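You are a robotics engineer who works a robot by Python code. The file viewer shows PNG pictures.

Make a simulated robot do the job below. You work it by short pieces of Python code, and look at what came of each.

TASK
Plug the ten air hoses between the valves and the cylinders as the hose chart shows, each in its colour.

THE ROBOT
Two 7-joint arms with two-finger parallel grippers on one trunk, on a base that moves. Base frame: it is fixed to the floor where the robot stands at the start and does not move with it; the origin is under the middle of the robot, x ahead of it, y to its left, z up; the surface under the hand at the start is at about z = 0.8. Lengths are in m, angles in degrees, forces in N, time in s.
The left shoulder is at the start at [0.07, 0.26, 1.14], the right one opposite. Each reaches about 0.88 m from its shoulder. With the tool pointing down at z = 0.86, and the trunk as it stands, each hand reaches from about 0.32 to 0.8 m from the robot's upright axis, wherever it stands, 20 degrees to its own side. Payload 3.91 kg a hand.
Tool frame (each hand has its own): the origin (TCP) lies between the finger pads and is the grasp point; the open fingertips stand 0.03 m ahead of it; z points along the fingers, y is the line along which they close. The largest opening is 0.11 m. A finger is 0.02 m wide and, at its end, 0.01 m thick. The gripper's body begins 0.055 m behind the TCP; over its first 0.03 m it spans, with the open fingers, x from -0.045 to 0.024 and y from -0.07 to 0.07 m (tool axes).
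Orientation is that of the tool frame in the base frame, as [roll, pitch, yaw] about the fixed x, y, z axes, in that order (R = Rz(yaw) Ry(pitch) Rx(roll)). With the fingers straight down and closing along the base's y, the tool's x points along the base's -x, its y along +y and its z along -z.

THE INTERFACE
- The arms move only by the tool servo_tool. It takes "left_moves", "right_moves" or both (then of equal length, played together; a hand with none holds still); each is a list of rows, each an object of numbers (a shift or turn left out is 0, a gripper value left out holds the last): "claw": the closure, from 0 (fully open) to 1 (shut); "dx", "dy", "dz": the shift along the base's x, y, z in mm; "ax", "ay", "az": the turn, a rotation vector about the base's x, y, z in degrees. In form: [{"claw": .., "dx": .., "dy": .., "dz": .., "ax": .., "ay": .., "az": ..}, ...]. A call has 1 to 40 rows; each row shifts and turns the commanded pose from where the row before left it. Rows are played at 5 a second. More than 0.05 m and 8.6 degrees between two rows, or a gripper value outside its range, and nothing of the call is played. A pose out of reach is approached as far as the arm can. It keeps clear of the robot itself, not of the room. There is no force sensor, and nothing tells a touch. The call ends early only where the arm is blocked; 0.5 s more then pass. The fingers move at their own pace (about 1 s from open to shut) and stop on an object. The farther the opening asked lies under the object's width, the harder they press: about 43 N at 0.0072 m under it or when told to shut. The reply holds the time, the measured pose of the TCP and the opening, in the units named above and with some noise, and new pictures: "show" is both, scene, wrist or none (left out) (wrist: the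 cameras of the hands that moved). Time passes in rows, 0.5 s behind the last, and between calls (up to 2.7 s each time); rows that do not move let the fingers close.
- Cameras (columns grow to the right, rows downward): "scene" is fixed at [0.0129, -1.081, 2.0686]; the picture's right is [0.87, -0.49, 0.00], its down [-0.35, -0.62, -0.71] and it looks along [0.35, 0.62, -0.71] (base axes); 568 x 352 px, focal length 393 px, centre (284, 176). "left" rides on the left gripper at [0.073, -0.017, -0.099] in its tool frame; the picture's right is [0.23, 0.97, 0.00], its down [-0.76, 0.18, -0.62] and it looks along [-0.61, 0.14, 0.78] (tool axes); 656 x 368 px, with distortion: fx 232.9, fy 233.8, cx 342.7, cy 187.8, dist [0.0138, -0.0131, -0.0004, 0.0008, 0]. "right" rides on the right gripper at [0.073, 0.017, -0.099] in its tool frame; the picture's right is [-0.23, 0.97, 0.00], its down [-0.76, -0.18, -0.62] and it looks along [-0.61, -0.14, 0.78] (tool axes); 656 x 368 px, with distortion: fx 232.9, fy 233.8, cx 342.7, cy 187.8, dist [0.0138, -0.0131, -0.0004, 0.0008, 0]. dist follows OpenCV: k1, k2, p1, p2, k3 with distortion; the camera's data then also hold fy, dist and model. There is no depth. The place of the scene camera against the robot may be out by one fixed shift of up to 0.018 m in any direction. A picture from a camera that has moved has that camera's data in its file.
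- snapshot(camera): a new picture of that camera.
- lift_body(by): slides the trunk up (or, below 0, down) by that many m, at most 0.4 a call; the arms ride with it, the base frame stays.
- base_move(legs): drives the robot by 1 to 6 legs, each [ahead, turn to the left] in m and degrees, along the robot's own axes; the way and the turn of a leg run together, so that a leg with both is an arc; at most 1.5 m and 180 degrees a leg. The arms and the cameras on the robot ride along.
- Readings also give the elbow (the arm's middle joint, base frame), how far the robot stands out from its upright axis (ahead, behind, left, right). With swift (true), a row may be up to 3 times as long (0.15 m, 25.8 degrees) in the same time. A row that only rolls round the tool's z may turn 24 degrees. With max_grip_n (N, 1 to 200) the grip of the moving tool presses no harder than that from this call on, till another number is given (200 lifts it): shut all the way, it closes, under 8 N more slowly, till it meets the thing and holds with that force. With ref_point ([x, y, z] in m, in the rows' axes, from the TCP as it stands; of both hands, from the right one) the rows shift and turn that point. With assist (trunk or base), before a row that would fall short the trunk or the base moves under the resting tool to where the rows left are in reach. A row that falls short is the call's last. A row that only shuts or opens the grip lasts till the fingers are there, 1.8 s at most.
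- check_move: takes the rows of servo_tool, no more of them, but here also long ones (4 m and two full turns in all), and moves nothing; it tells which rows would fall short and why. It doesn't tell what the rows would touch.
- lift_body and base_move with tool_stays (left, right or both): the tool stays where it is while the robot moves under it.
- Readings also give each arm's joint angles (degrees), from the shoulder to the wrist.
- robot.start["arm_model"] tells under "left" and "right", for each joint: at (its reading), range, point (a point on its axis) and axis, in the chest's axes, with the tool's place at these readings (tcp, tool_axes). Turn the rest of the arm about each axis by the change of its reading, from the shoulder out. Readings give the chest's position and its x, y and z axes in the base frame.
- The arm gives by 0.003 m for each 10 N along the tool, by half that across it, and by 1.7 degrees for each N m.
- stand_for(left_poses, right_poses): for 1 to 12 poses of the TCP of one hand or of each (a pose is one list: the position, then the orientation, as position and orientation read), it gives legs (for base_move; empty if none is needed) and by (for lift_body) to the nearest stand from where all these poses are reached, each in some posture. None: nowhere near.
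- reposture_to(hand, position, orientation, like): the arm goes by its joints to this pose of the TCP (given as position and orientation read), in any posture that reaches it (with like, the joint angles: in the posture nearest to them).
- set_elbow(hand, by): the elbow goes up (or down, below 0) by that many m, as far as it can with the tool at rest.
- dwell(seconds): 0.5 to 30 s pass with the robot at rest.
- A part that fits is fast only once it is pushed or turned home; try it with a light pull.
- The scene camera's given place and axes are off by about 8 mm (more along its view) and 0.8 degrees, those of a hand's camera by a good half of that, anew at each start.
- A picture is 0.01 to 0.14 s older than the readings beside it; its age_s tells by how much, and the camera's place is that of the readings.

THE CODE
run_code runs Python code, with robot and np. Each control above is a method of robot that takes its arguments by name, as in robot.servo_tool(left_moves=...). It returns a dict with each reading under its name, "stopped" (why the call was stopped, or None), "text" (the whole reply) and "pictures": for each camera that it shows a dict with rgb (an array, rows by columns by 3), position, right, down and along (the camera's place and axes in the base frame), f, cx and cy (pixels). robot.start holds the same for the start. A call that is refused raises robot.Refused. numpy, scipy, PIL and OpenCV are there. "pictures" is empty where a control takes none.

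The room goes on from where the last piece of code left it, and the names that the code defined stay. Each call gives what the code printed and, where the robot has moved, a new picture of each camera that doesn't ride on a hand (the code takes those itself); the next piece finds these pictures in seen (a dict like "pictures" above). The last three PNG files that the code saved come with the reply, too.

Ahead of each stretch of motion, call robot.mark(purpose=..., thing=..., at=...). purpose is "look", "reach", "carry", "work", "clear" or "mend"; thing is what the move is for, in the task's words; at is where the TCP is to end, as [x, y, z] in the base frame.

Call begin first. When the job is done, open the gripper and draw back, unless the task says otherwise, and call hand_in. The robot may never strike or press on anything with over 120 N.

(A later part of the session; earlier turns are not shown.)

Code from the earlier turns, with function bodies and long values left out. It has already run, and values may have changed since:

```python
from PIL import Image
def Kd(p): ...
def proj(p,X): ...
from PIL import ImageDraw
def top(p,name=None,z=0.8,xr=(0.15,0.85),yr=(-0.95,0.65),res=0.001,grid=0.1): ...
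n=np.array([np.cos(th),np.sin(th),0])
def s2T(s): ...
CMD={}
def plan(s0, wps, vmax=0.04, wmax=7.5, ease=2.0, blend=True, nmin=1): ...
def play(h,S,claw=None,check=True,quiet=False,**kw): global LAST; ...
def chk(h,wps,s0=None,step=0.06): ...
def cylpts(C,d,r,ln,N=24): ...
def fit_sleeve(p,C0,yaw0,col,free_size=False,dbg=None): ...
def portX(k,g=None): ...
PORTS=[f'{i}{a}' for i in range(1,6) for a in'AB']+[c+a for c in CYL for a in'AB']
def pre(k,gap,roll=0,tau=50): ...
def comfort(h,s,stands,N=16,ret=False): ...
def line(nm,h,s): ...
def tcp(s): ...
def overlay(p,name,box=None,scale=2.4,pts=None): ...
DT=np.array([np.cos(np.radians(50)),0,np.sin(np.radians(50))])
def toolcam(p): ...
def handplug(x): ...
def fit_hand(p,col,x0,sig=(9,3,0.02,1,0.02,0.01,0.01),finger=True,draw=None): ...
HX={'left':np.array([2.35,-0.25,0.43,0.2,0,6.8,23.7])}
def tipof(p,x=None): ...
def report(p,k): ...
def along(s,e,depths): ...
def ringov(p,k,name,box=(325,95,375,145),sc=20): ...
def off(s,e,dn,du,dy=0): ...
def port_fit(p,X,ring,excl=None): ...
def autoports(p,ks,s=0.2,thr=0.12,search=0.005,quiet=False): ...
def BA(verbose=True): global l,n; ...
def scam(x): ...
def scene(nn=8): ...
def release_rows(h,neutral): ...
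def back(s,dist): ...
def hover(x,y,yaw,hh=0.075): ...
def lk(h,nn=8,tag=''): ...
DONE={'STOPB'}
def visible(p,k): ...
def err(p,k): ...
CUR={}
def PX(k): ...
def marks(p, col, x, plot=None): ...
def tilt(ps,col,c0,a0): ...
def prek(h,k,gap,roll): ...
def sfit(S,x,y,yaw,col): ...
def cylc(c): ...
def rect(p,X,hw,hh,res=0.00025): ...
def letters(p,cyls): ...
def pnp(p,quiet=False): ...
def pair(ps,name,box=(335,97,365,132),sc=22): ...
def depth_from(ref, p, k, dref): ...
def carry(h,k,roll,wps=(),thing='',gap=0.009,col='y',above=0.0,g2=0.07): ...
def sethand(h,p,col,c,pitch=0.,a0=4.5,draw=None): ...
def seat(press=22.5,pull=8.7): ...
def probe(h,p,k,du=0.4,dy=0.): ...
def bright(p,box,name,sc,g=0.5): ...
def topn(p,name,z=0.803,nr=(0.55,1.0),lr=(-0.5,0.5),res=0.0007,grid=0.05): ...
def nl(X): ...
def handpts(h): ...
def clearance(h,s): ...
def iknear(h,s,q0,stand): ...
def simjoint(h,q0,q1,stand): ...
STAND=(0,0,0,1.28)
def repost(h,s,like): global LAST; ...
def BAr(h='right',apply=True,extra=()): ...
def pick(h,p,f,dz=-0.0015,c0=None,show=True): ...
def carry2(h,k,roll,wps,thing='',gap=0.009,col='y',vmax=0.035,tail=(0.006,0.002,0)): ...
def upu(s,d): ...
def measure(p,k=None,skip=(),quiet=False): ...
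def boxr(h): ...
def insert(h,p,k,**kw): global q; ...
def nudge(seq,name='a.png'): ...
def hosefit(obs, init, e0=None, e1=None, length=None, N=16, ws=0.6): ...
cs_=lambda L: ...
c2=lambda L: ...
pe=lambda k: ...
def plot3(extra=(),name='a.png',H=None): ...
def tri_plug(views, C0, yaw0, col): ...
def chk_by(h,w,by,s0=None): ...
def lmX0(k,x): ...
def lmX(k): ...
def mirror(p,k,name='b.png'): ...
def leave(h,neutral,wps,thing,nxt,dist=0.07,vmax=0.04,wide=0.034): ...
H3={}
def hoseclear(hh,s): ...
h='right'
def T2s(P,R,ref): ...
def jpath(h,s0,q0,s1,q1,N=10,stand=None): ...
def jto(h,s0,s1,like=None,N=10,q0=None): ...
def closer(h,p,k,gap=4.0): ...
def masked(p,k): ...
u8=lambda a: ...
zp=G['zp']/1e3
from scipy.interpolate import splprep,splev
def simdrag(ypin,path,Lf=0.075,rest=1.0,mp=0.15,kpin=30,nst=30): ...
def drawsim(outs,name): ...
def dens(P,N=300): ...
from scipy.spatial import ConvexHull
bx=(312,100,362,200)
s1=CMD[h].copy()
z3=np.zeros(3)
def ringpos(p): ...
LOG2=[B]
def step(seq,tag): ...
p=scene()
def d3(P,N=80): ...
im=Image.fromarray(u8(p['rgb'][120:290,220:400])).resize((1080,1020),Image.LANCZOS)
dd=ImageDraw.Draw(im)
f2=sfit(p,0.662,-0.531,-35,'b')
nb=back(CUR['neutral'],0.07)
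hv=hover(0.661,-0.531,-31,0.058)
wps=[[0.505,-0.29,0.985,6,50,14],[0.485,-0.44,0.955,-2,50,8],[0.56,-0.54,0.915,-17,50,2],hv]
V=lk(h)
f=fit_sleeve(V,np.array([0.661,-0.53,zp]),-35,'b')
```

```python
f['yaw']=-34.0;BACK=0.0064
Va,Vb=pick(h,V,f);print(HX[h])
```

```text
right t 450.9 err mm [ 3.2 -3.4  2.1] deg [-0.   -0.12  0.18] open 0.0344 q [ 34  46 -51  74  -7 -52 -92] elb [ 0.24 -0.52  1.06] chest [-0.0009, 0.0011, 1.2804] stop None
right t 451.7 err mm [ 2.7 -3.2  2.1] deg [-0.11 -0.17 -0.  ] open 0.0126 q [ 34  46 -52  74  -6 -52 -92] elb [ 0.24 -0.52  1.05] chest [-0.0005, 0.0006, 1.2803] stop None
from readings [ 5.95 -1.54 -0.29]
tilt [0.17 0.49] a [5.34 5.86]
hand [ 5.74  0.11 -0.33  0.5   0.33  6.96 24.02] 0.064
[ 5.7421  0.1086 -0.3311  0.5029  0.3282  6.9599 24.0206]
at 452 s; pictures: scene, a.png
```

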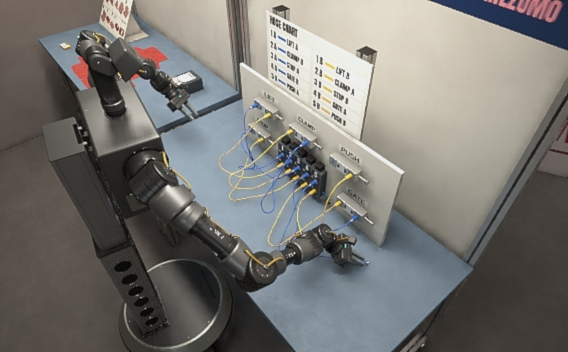

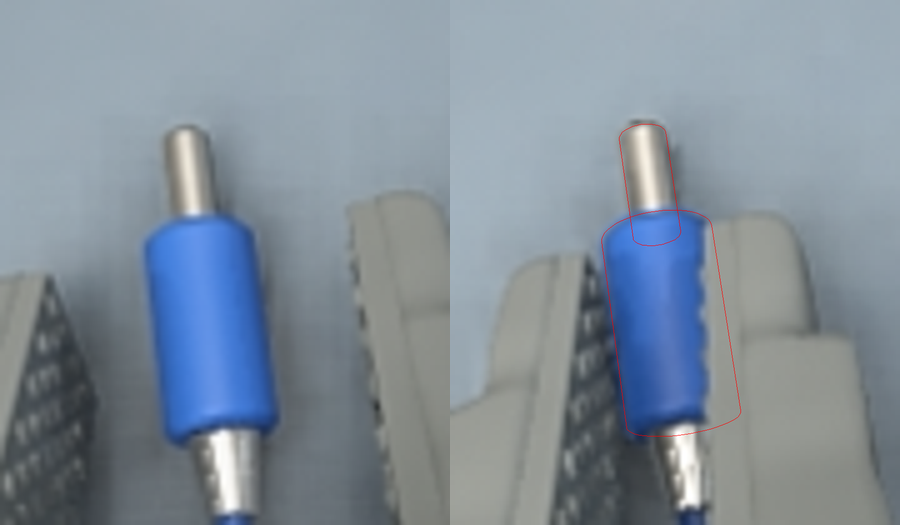

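```python
for rl in (5,12,20,28): print(rl,hoseclear(h,prek(h,'PUSHA',-0.013,rl))['Y2'],hoseclear(h,prek(h,'PUSHA',0.06,rl))['Y2'],clearance(h,prek(h,'PUSHA',-0.013,rl)))
rl=15
wps=[[0.635,-0.54,0.86,-28,50,1],[0.53,-0.52,0.94,-12,50,8],[0.50,-0.41,0.985,0,50,17],[0.53,-0.305,1.04,8,50,19],prek(h,'PUSHA',0.06,rl)]
print(chk(h,wps+[prek(h,'PUSHA',0.018,rl),prek(h,'PUSHA',-0.02,rl)],step=0.04))
for s_ in plan(CMD[h],wps+[prek(h,'PUSHA',0.018,rl)],vmax=0.05):
    c=hoseclear(h,s_);P_,R_=s2T(s_);tip=s_[:3]+R_@DT*0.031
    print(np.round(s_,3),int(comfort(h,s_,[STAND])[0]),c['Y2'],c['GB']['b'],'tip',int(np.linalg.norm(H3['Y2']-tip,axis=1).min()*1e3))
```

```text
5 {'f': 59, 'b': 51, 'w': 105, 'c': 110} {'f': 62, 'b': 98, 'w': 155, 'c': 140} {'panel': np.float64(0.038), 'wall': np.float64(0.237), 'table': np.float64(0.281)}
12 {'f': 57, 'b': 45, 'w': 98, 'c': 100} {'f': 61, 'b': 92, 'w': 148, 'c': 132} {'panel': np.float64(0.038), 'wall': np.float64(0.237), 'table': np.float64(0.278)}
20 {'f': 54, 'b': 39, 'w': 90, 'c': 89} {'f': 60, 'b': 84, 'w': 140, 'c': 122} {'panel': np.float64(0.038), 'wall': np.float64(0.237), 'table': np.float64(0.274)}
28 {'f': 49, 'b': 31, 'w': 82, 'c': 77} {'f': 59, 'b': 75, 'w': 131, 'c': 112} {'panel': np.float64(0.038), 'wall': np.float64(0.237), 'table': np.float64(0.271)}
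every row is in reach
[  0.649  -0.526   0.816 -32.819  50.      0.197] 40 {'f': 90, 'b': 29, 'w': -12, 'c': 63} 8 tip 198
[  0.636  -0.534   0.848 -29.095  50.      0.965] 42 {'f': 77, 'b': 9, 'w': 10, 'c': 91} 29 tip 183
[  0.604  -0.534   0.883 -23.355  50.      3.074] 44 {'f': 69, 'b': 22, 'w': 57, 'c': 114} 58 tip 154
[  0.567  -0.526   0.912 -17.522  50.      5.631] 48 {'f': 74, 'b': 57, 'w': 112, 'c': 141} 105 tip 125
[  0.534  -0.503   0.941 -11.354  50.      8.92 ] 40 {'f': 61, 'b': 97, 'w': 147, 'c': 158} 149 tip 97
[ 0.514 -0.463  0.963 -5.757 50.    12.681] 33 {'f': 54, 'b': 111, 'w': 164, 'c': 160} 179 tip 69
[ 0.508 -0.417  0.983 -1.084 50.    15.796] 28 {'f': 47, 'b': 123, 'w': 172, 'c': 153} 196 tip 40
[ 0.511 -0.372  1.005  2.853 50.    17.655] 24 {'f': 45, 'b': 122, 'w': 173, 'c': 147} 197 tip 32
[ 0.525 -0.331  1.028  6.038 49.987 18.326] 23 {'f': 44, 'b': 110, 'w': 162, 'c': 138} 196 tip 59
[ 0.548 -0.299  1.055  8.515 49.894 17.669] 24 {'f': 55, 'b': 96, 'w': 152, 'c': 130} 205 tip 81
[ 0.584 -0.282  1.082  9.766 49.721 15.596] 29 {'f': 58, 'b': 86, 'w': 143, 'c': 125} 215 tip 88
[ 0.618 -0.274  1.089 10.074 49.672 15.   ] 36 {'f': 58, 'b': 68, 'w': 124, 'c': 112} 212 tip 90
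[ 0.63  -0.272  1.089 10.074 49.672 15.   ] 38 {'f': 57, 'b': 61, 'w': 116, 'c': 107} 209 tip 90
at 452 s; pictures: scene
```

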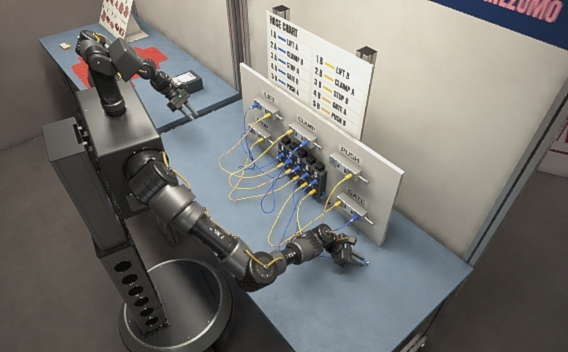

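```python
V2=carry2(h,'PUSHA',rl,wps,'blue hose from 5A to PUSH A',col='b')
```

```text
right t 456.2 err mm [ 3.2 -2.  -0.7] deg [ 0.09  0.11 -0.04] open 0.0126 q [ 61  49 -42 111 -69 -32 -56] elb [ 0.31 -0.53  1.17] chest [-0.0004, 0.0006, 1.281] stop None
217 ['PUSHA[-1.4  0. ]q0.10r3.39']
   ['A@PUSH[-1.6  0.1]0.98', 'B@PUSH[-1.8  0.1]0.98']
   pnp e [-0.06 -0.9  -0.22 -0.    0.   -0.01] n 3 rms 0.15 sd_u 0.2
hand [ 5.97  0.01 -0.33  0.28  0.33  6.95 23.77] 0.099
PUSHA port-tip n 5.59 u -0.26 y -2.87 | axis l -0.30 z -0.10
at 456 s; pictures: scene, a.png, b.png
```

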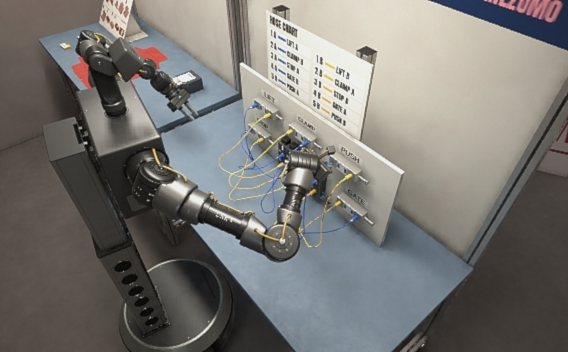

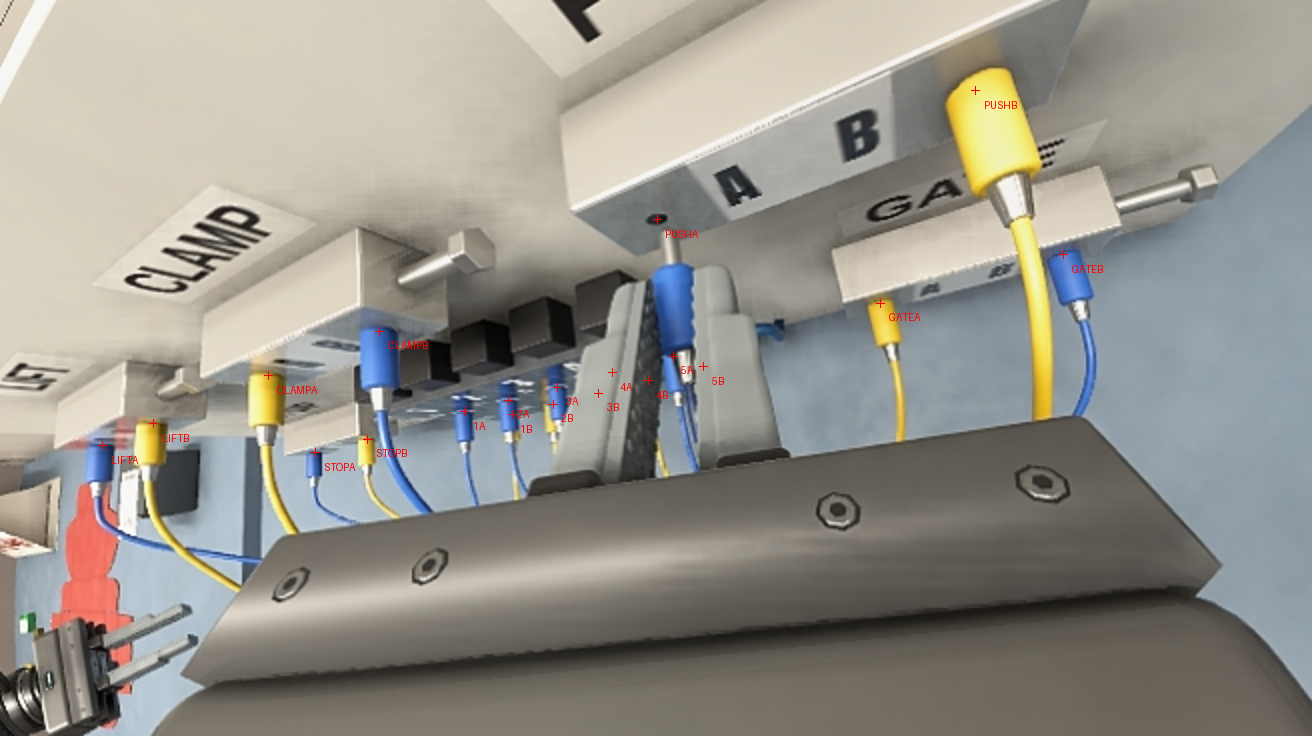

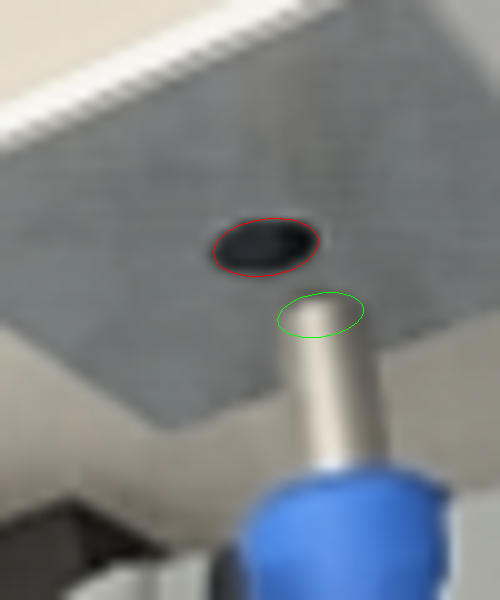

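```python
HX[h][0]=5.8
V2=closer(h,V2,'PUSHA',4.0)
masked(V2,'PUSHA')
ringov(V2,'PUSHA','b.png',(310,90,356,136),12)
```

```text
PUSHA port-tip n 5.76 u -0.26 y -2.87 | axis l -0.30 z -0.10
right t 456.9 err mm [ 3.3 -1.3 -1.6] deg [ 0.09  0.11 -0.04] open 0.0126 q [ 61  49 -43 111 -70 -32 -55] elb [ 0.31 -0.53  1.17] chest [-0.0003, 0.0007, 1.281] stop None
   ['A@PUSH[0.2 0.3]0.98', 'B@PUSH[0.  0.4]0.98']
   pnp e [-0.05 -0.02  0.39 -0.01 -0.01  0.02] n 3 rms 0.18 sd_u 0.22
PUSHA port-tip n 4.25 u -0.16 y 0.49 | axis l -0.33 z -0.12
masked [-0.  0.] 0.07
   pnp e [-0.04 -0.01  0.4  -0.01 -0.01  0.01] n 3 rms 0.14 sd_u 0.17
PUSHA port-tip n 4.24 u -0.16 y 0.49 | axis l -0.33 z -0.12
at 457 s; pictures: scene, b.png
```

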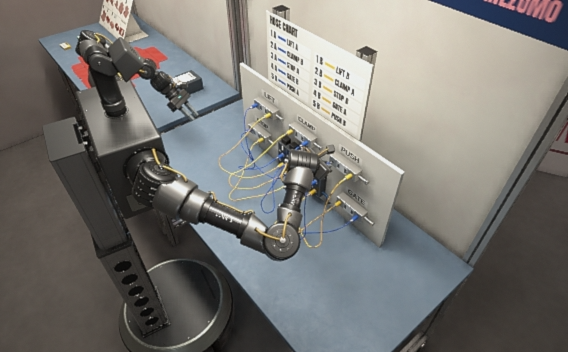

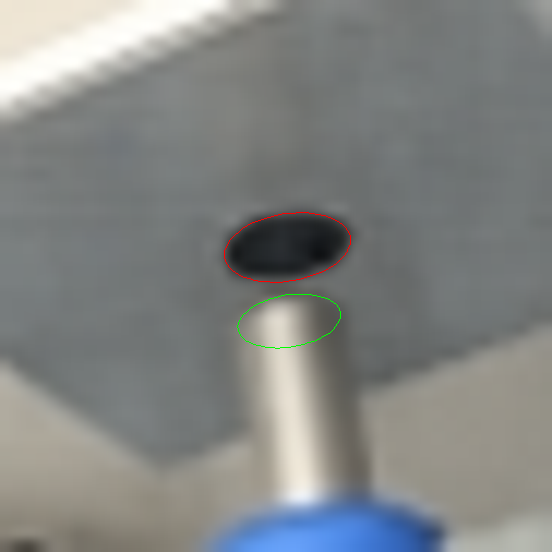

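```python
d,q=probe(h,V2,'PUSHA',du=0.25)
if d>2.4:
    s,e,k,du,dy=[CUR[a] for a in('s','e','k','du','dy')]
    play(h,[off(s,e,d_,du,dy) for d_ in(8,12,16,19.5,22.5,22.5)],check=False)
    a=lk(h,5,'press '+k);measure(a,skip=[k],quiet=True);d1=-err(a,k)@n*1e3;ps=[q,a]
    if d1<14.2:
        play(h,[off(s,e,d_,du,dy) for d_ in(17,12.5,8.9,8.9)],check=False)
        b=lk(h,5,'pull '+k);measure(b,skip=[k],quiet=True);d2=-err(b,k)@n*1e3;ps.append(b);print(d1,d2)
    CUR['neutral']=off(s,e,13.2,du,dy)
else: ps=[V2,q]
bx=(312,85,362,160);Image.fromarray(np.hstack([np.array(Image.fromarray(u8(p_['rgb'][bx[1]:bx[3],bx[0]:bx[2]])).resize((400,600),Image.BICUBIC)) for p_ in ps])).save('c.png')
```

```text
PUSHA port-tip n 4.24 u -0.16 y 0.49 | axis l -0.33 z -0.12
right t 458.3 err mm [ 1.  -2.7 -0.6] deg [ 0.17  0.2  -0.07] open 0.0126 q [ 61  48 -43 109 -69 -32 -57] elb [ 0.32 -0.52  1.17] chest [0.0003, 0.001, 1.2796] stop None
   ['A@PUSH[ 0.4 -0.1]0.98', 'B@PUSH[0.6 0.1]0.98']
   pnp e [-0.    0.24  0.05 -0.02 -0.    0.04] n 2 rms 0.49 sd_u 0.29
PUSHA port-tip n -3.35 u -0.30 y 0.02 | axis l -0.21 z -0.22
right t 459.7 err mm [-5.9 -3.8 -0. ] deg [0.01 0.63 0.31] open 0.0126 q [ 62  46 -43 105 -69 -32 -59] elb [ 0.33 -0.52  1.17] chest [-0.0028, -0.0005, 1.2808] stop None
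   ['A@PUSH[-0.9  0.4]0.97', 'B@PUSH[-1.1  0.6]0.98']
   pnp e [ 0.22 -0.52 -0.09 -0.01 -0.    0.02] n 2 rms 0.26 sd_u 0.28
PUSHA port-tip n -13.60 u 0.02 y -0.14 | axis l 0.00 z -0.67
right t 461.0 err mm [6.8 0.6 0.5] deg [ 0.31 -0.32 -0.14] open 0.0126 q [ 61  47 -43 107 -68 -32 -58] elb [ 0.32 -0.52  1.17] chest [0.0032, 0.0013, 1.2808] stop None
   ['A@PUSH[-2.2  0.7]0.97', 'B@PUSH[-2.   0.8]0.98']
   pnp e [ 0.65 -0.99 -0.97 -0.01  0.    0.02] n 2 rms 0.5 sd_u 0.33
PUSHA port-tip n -13.46 u -0.19 y -0.16 | axis l -0.44 z 0.34
13.595186173689129 13.463939373489854
at 461 s; pictures: scene, c.png
```

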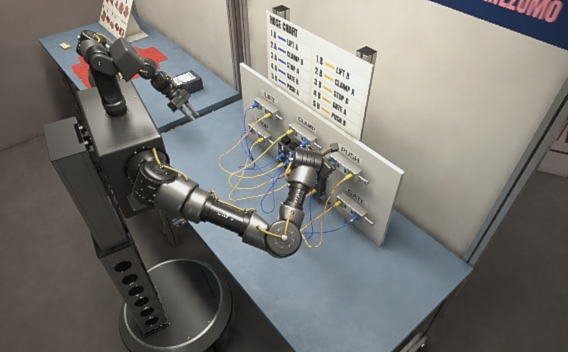

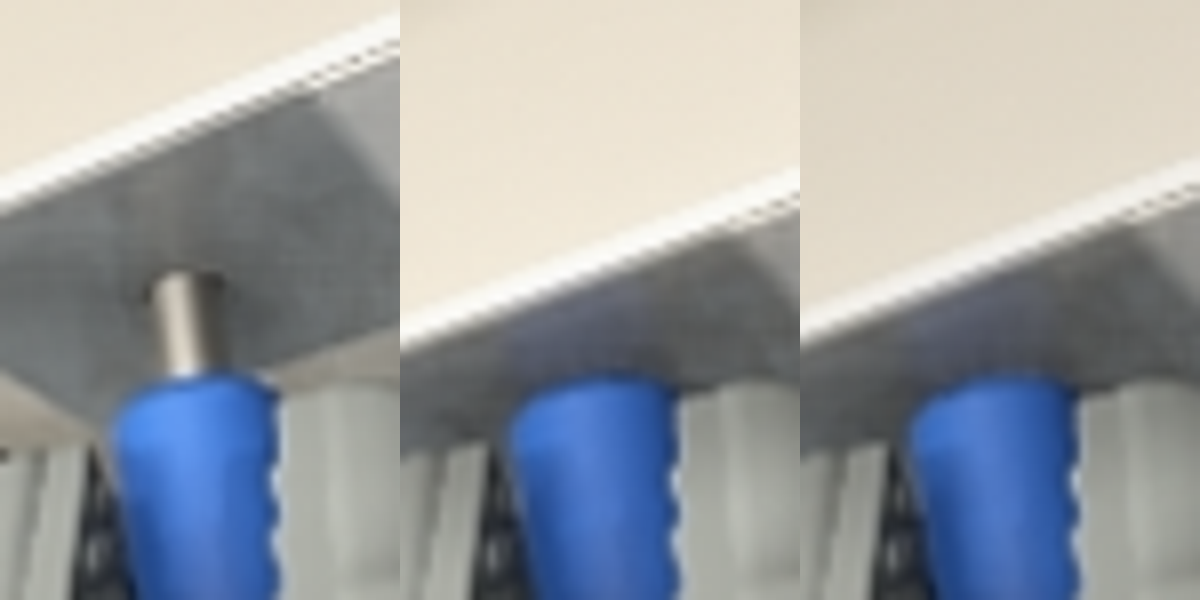

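```python
DONE.add('PUSHA');OPEN=0.034
nb=back(CUR['neutral'],0.075)
wps=[[0.555,-0.40,1.135,8,50,16],[0.47,-0.58,1.09,8,50,14]]
print(nb,chk(h,[nb]+wps,step=0.04))
good=True
for s_ in plan(nb,wps,vmax=0.06):
    c=hoseclear(h,s_)['Y2'];cf=int(comfort(h,s_,[STAND])[0]);print(np.round(s_,3),cf,c);good&=min(c.values())>20 and cf>8
if good:
    ok=leave(h,CUR['neutral'],wps,'blue hose at PUSH A',('clear','right hand, away from the hoses'),dist=0.075,wide=0.034)
    V=lk(h);p=scene()
    Image.fromarray(u8(V['rgb'])).resize((1312,736),Image.LANCZOS).save('a.png')
    Image.fromarray(u8(p['rgb'][70:290,200:420])).resize((1320,1320),Image.LANCZOS).save('b.png')
    VL=lk('left');Image.fromarray(u8(VL['rgb'])).resize((1312,736),Image.LANCZOS).save('c.png')
```

```text
[ 0.6031 -0.2872  1.1368 10.0744 49.6718 15.    ] every row is in reach
[ 0.598 -0.3    1.137  9.845 49.708 15.111] 32 {'f': 61, 'b': 113, 'w': 170, 'c': 163}
[ 0.582 -0.337  1.136  9.157 49.817 15.442] 31 {'f': 56, 'b': 132, 'w': 187, 'c': 176}
[ 0.56  -0.387  1.133  8.417 49.934 15.694] 31 {'f': 77, 'b': 160, 'w': 215, 'c': 200}
[ 0.538 -0.436  1.125  8.066 49.989 15.53 ] 33 {'f': 101, 'b': 185, 'w': 240, 'c': 224}
[ 0.515 -0.484  1.114  8.    50.    15.067] 35 {'f': 131, 'b': 208, 'w': 265, 'c': 253}
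[ 0.493 -0.532  1.102  8.    50.    14.533] 40 {'f': 170, 'b': 238, 'w': 295, 'c': 287}
[ 0.476 -0.568  1.093  8.    50.    14.133] 44 {'f': 202, 'b': 264, 'w': 320, 'c': 316}
[ 0.47 -0.58  1.09  8.   50.   14.  ] 45 {'f': 214, 'b': 273, 'w': 329, 'c': 326}
right t 464.8 err mm [ 1.5 -2.8  0.7] deg [ 0.05 -0.1   0.06] open 0.0344 q [ 44 105 -60 108 -21  13 -75] elb [ 0.03 -0.63  1.34] chest [-0.0009, -0.0012, 1.2793] stop None
at 465 s; pictures: scene, a.png, b.png, c.png
```

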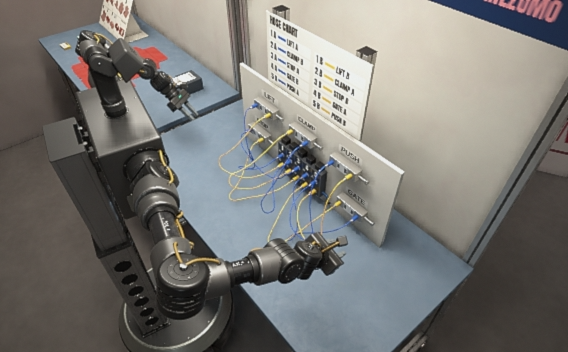

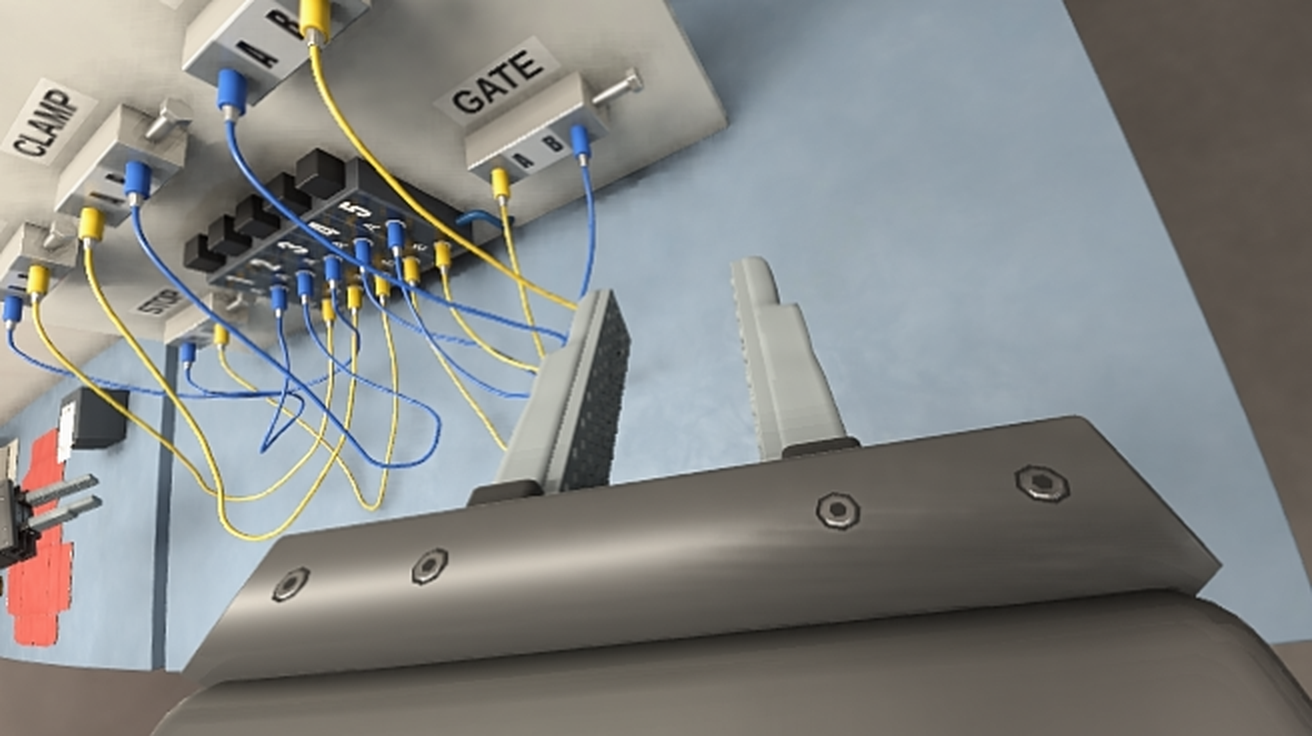

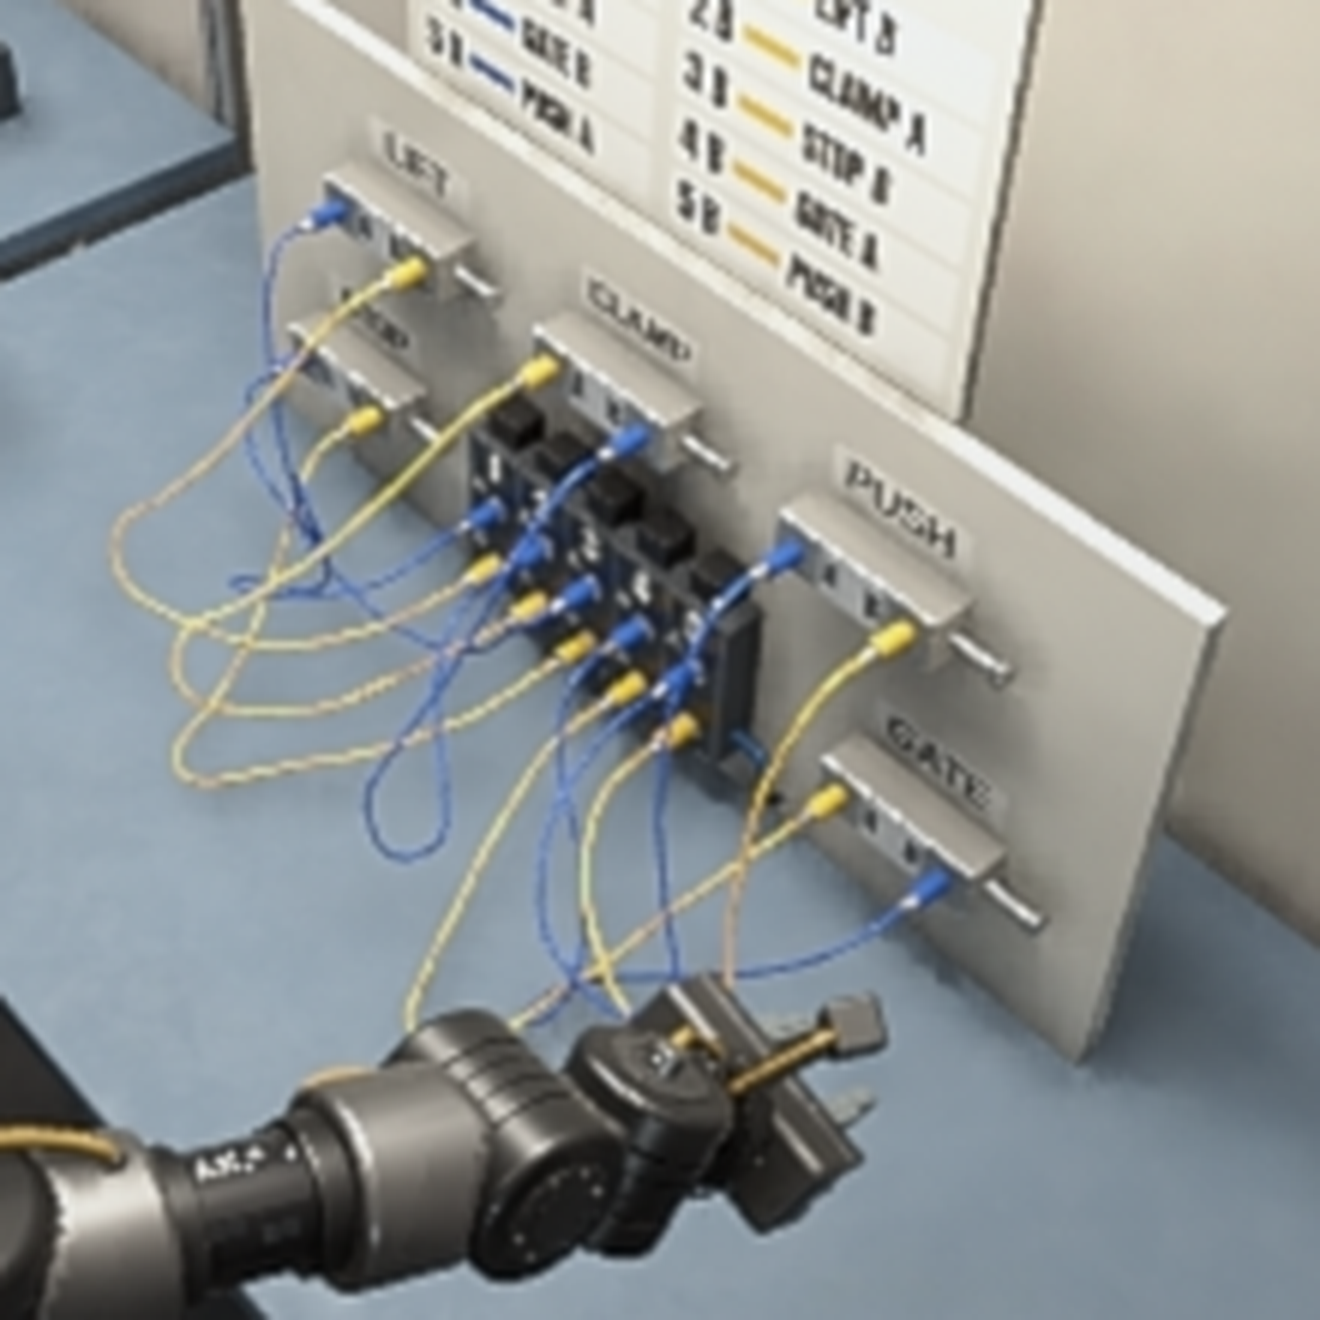

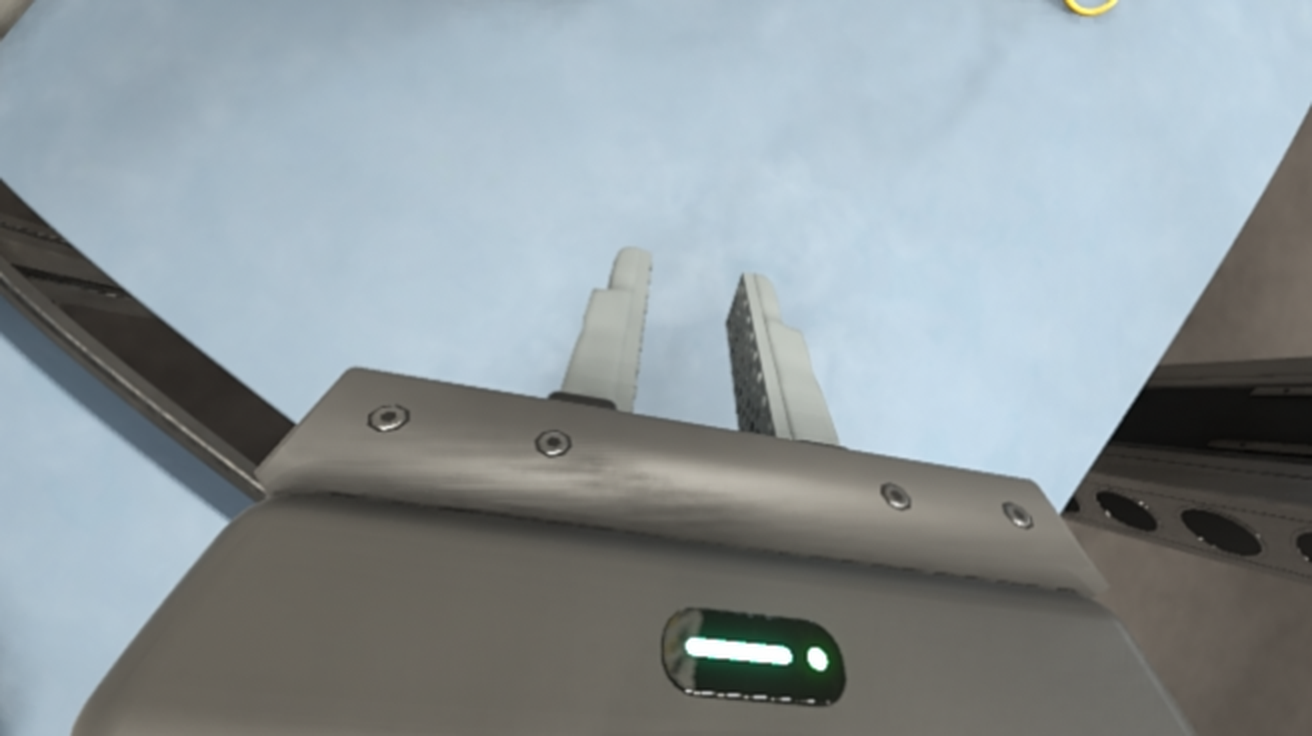

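```python
V=lk(h,20)
tiles=[]
for k in PORTS:
    pv=V
    C=portX(k)-n*0.0123;uv=proj(pv,cylpts(C,n,0.00695,0.024,48));c=proj(pv,C)
    if np.isnan(c).any() or c[1]<8: pv=V2;uv=proj(pv,cylpts(C,n,0.00695,0.024,48));c=proj(pv,C)
    R_=int(max(12,np.ptp(uv,axis=0).max()*0.8));x0,y0=int(c[0])-R_,int(c[1])-R_
    t=Image.fromarray(u8(pv['rgb'])).crop((x0,y0,x0+2*R_,y0+2*R_)).resize((280,280),Image.BICUBIC);dd=ImageDraw.Draw(t)
    hh=uv[ConvexHull(uv).vertices];dd.line([tuple((a_+.5-[x0,y0])*140/R_) for a_ in np.r_[hh,hh[:1]]],fill=(255,0,0));dd.text((4,4),k,fill=(255,0,255));tiles.append(t)
im=Image.new('RGB',(1400,1120))
for i,t in enumerate(tiles): im.paste(t,(i%5*280,i//5*280))
im.save('a.png')
p=scene();Image.fromarray(u8(p['rgb'][5:140,260:380])).resize((1080,1215),Image.LANCZOS).save('b.png')
s0=robot.start['pictures']['scene']['rgb']
Image.fromarray(np.hstack([u8(s0),u8(p['rgb'])])).resize((1704,528),Image.LANCZOS).save('c.png')
print(len(DONE),sorted(DONE))
```

```text
20 ['1A', '1B', '2A', '2B', '3A', '3B', '4A', '4B', '5A', '5B', 'CLAMPA', 'CLAMPB', 'GATEA', 'GATEB', 'LIFTA', 'LIFTB', 'PUSHA', 'PUSHB', 'STOPA', 'STOPB']
at 465 s; pictures: a.png, b.png, c.png
```

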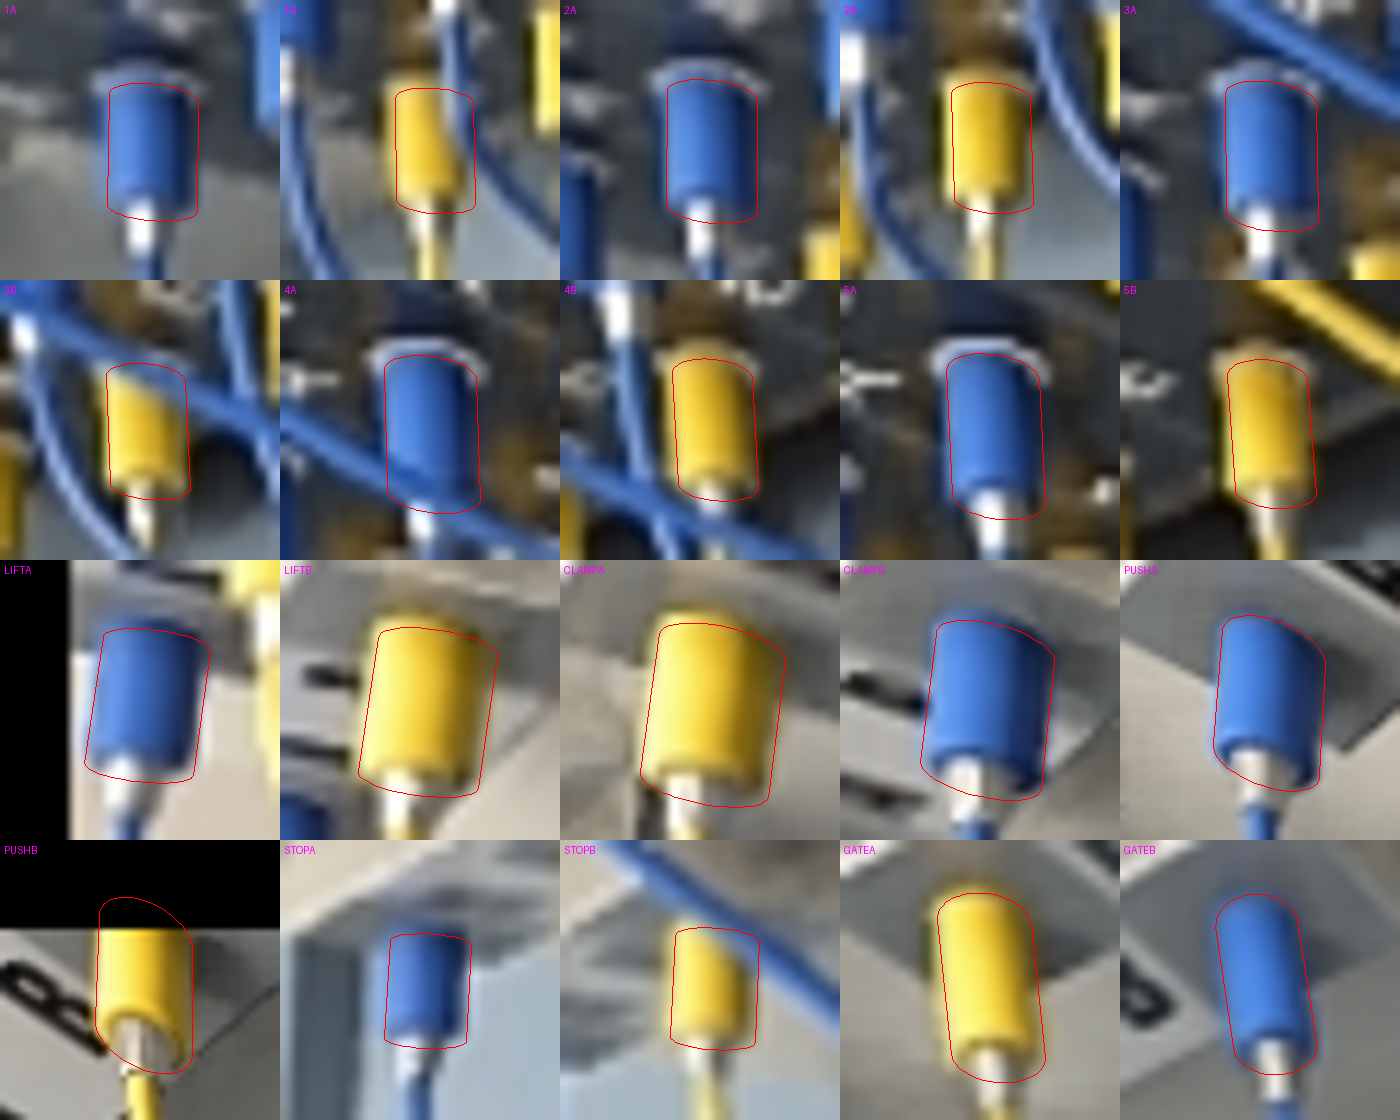

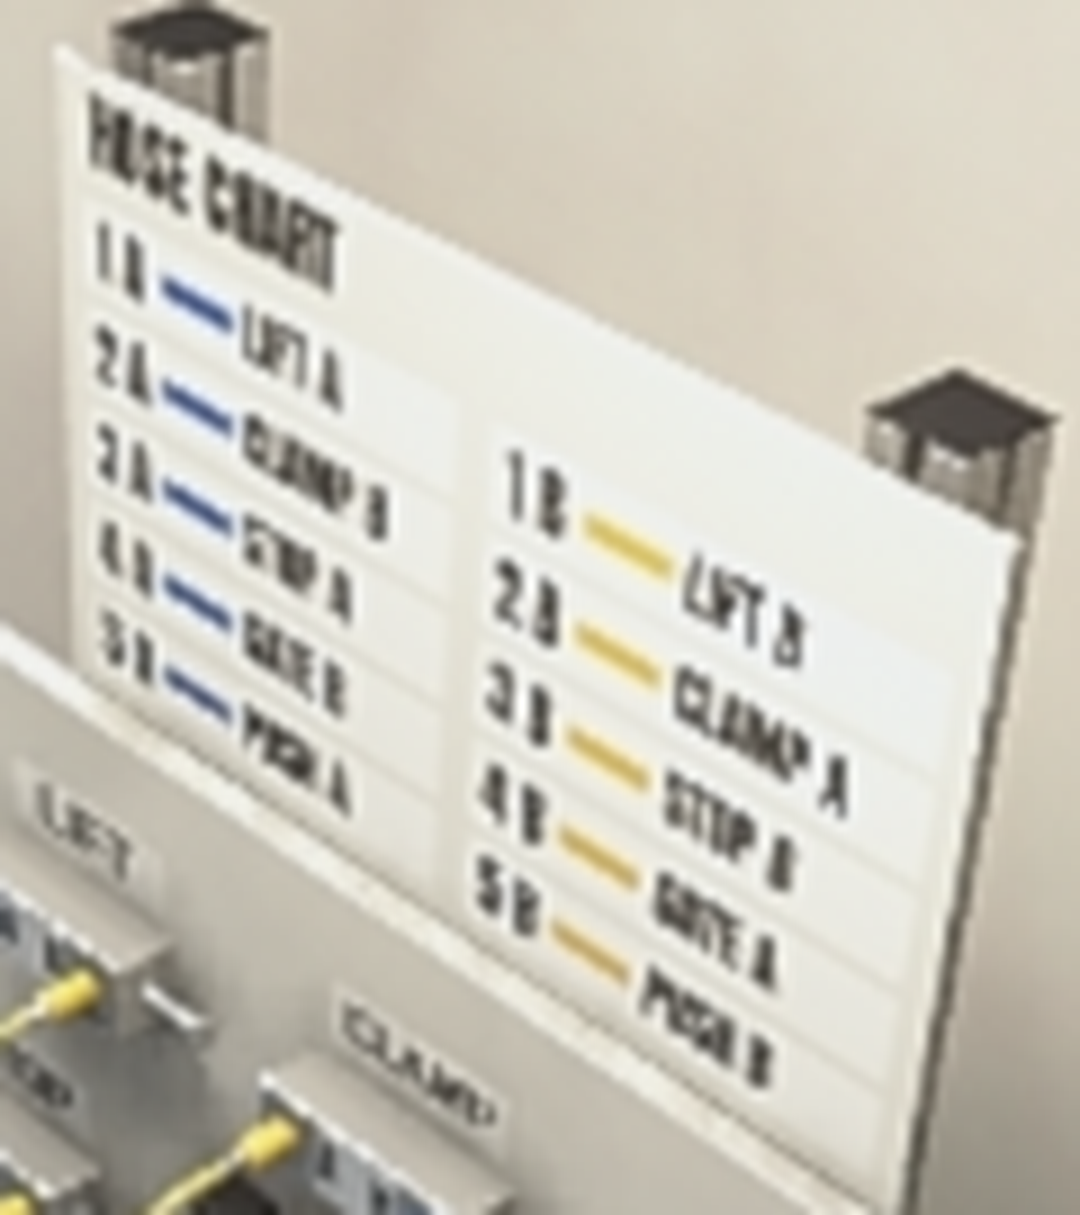

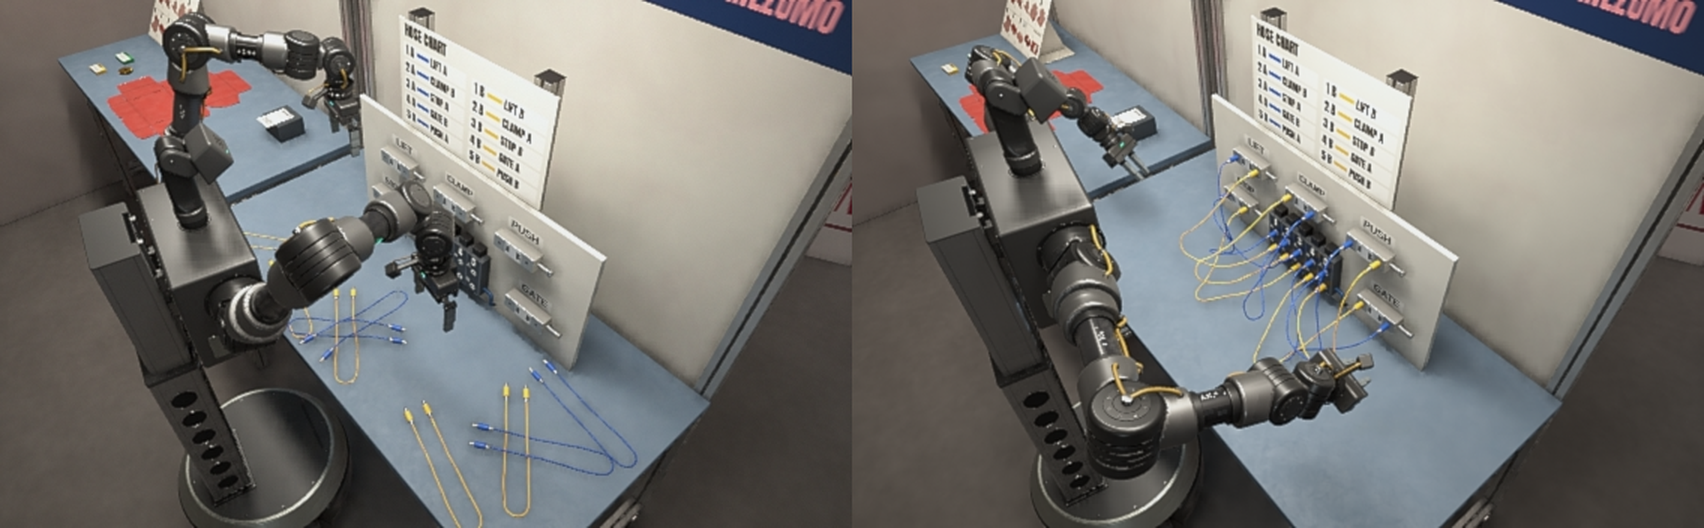

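Request:
hand_in()

```text
Handed in.
```

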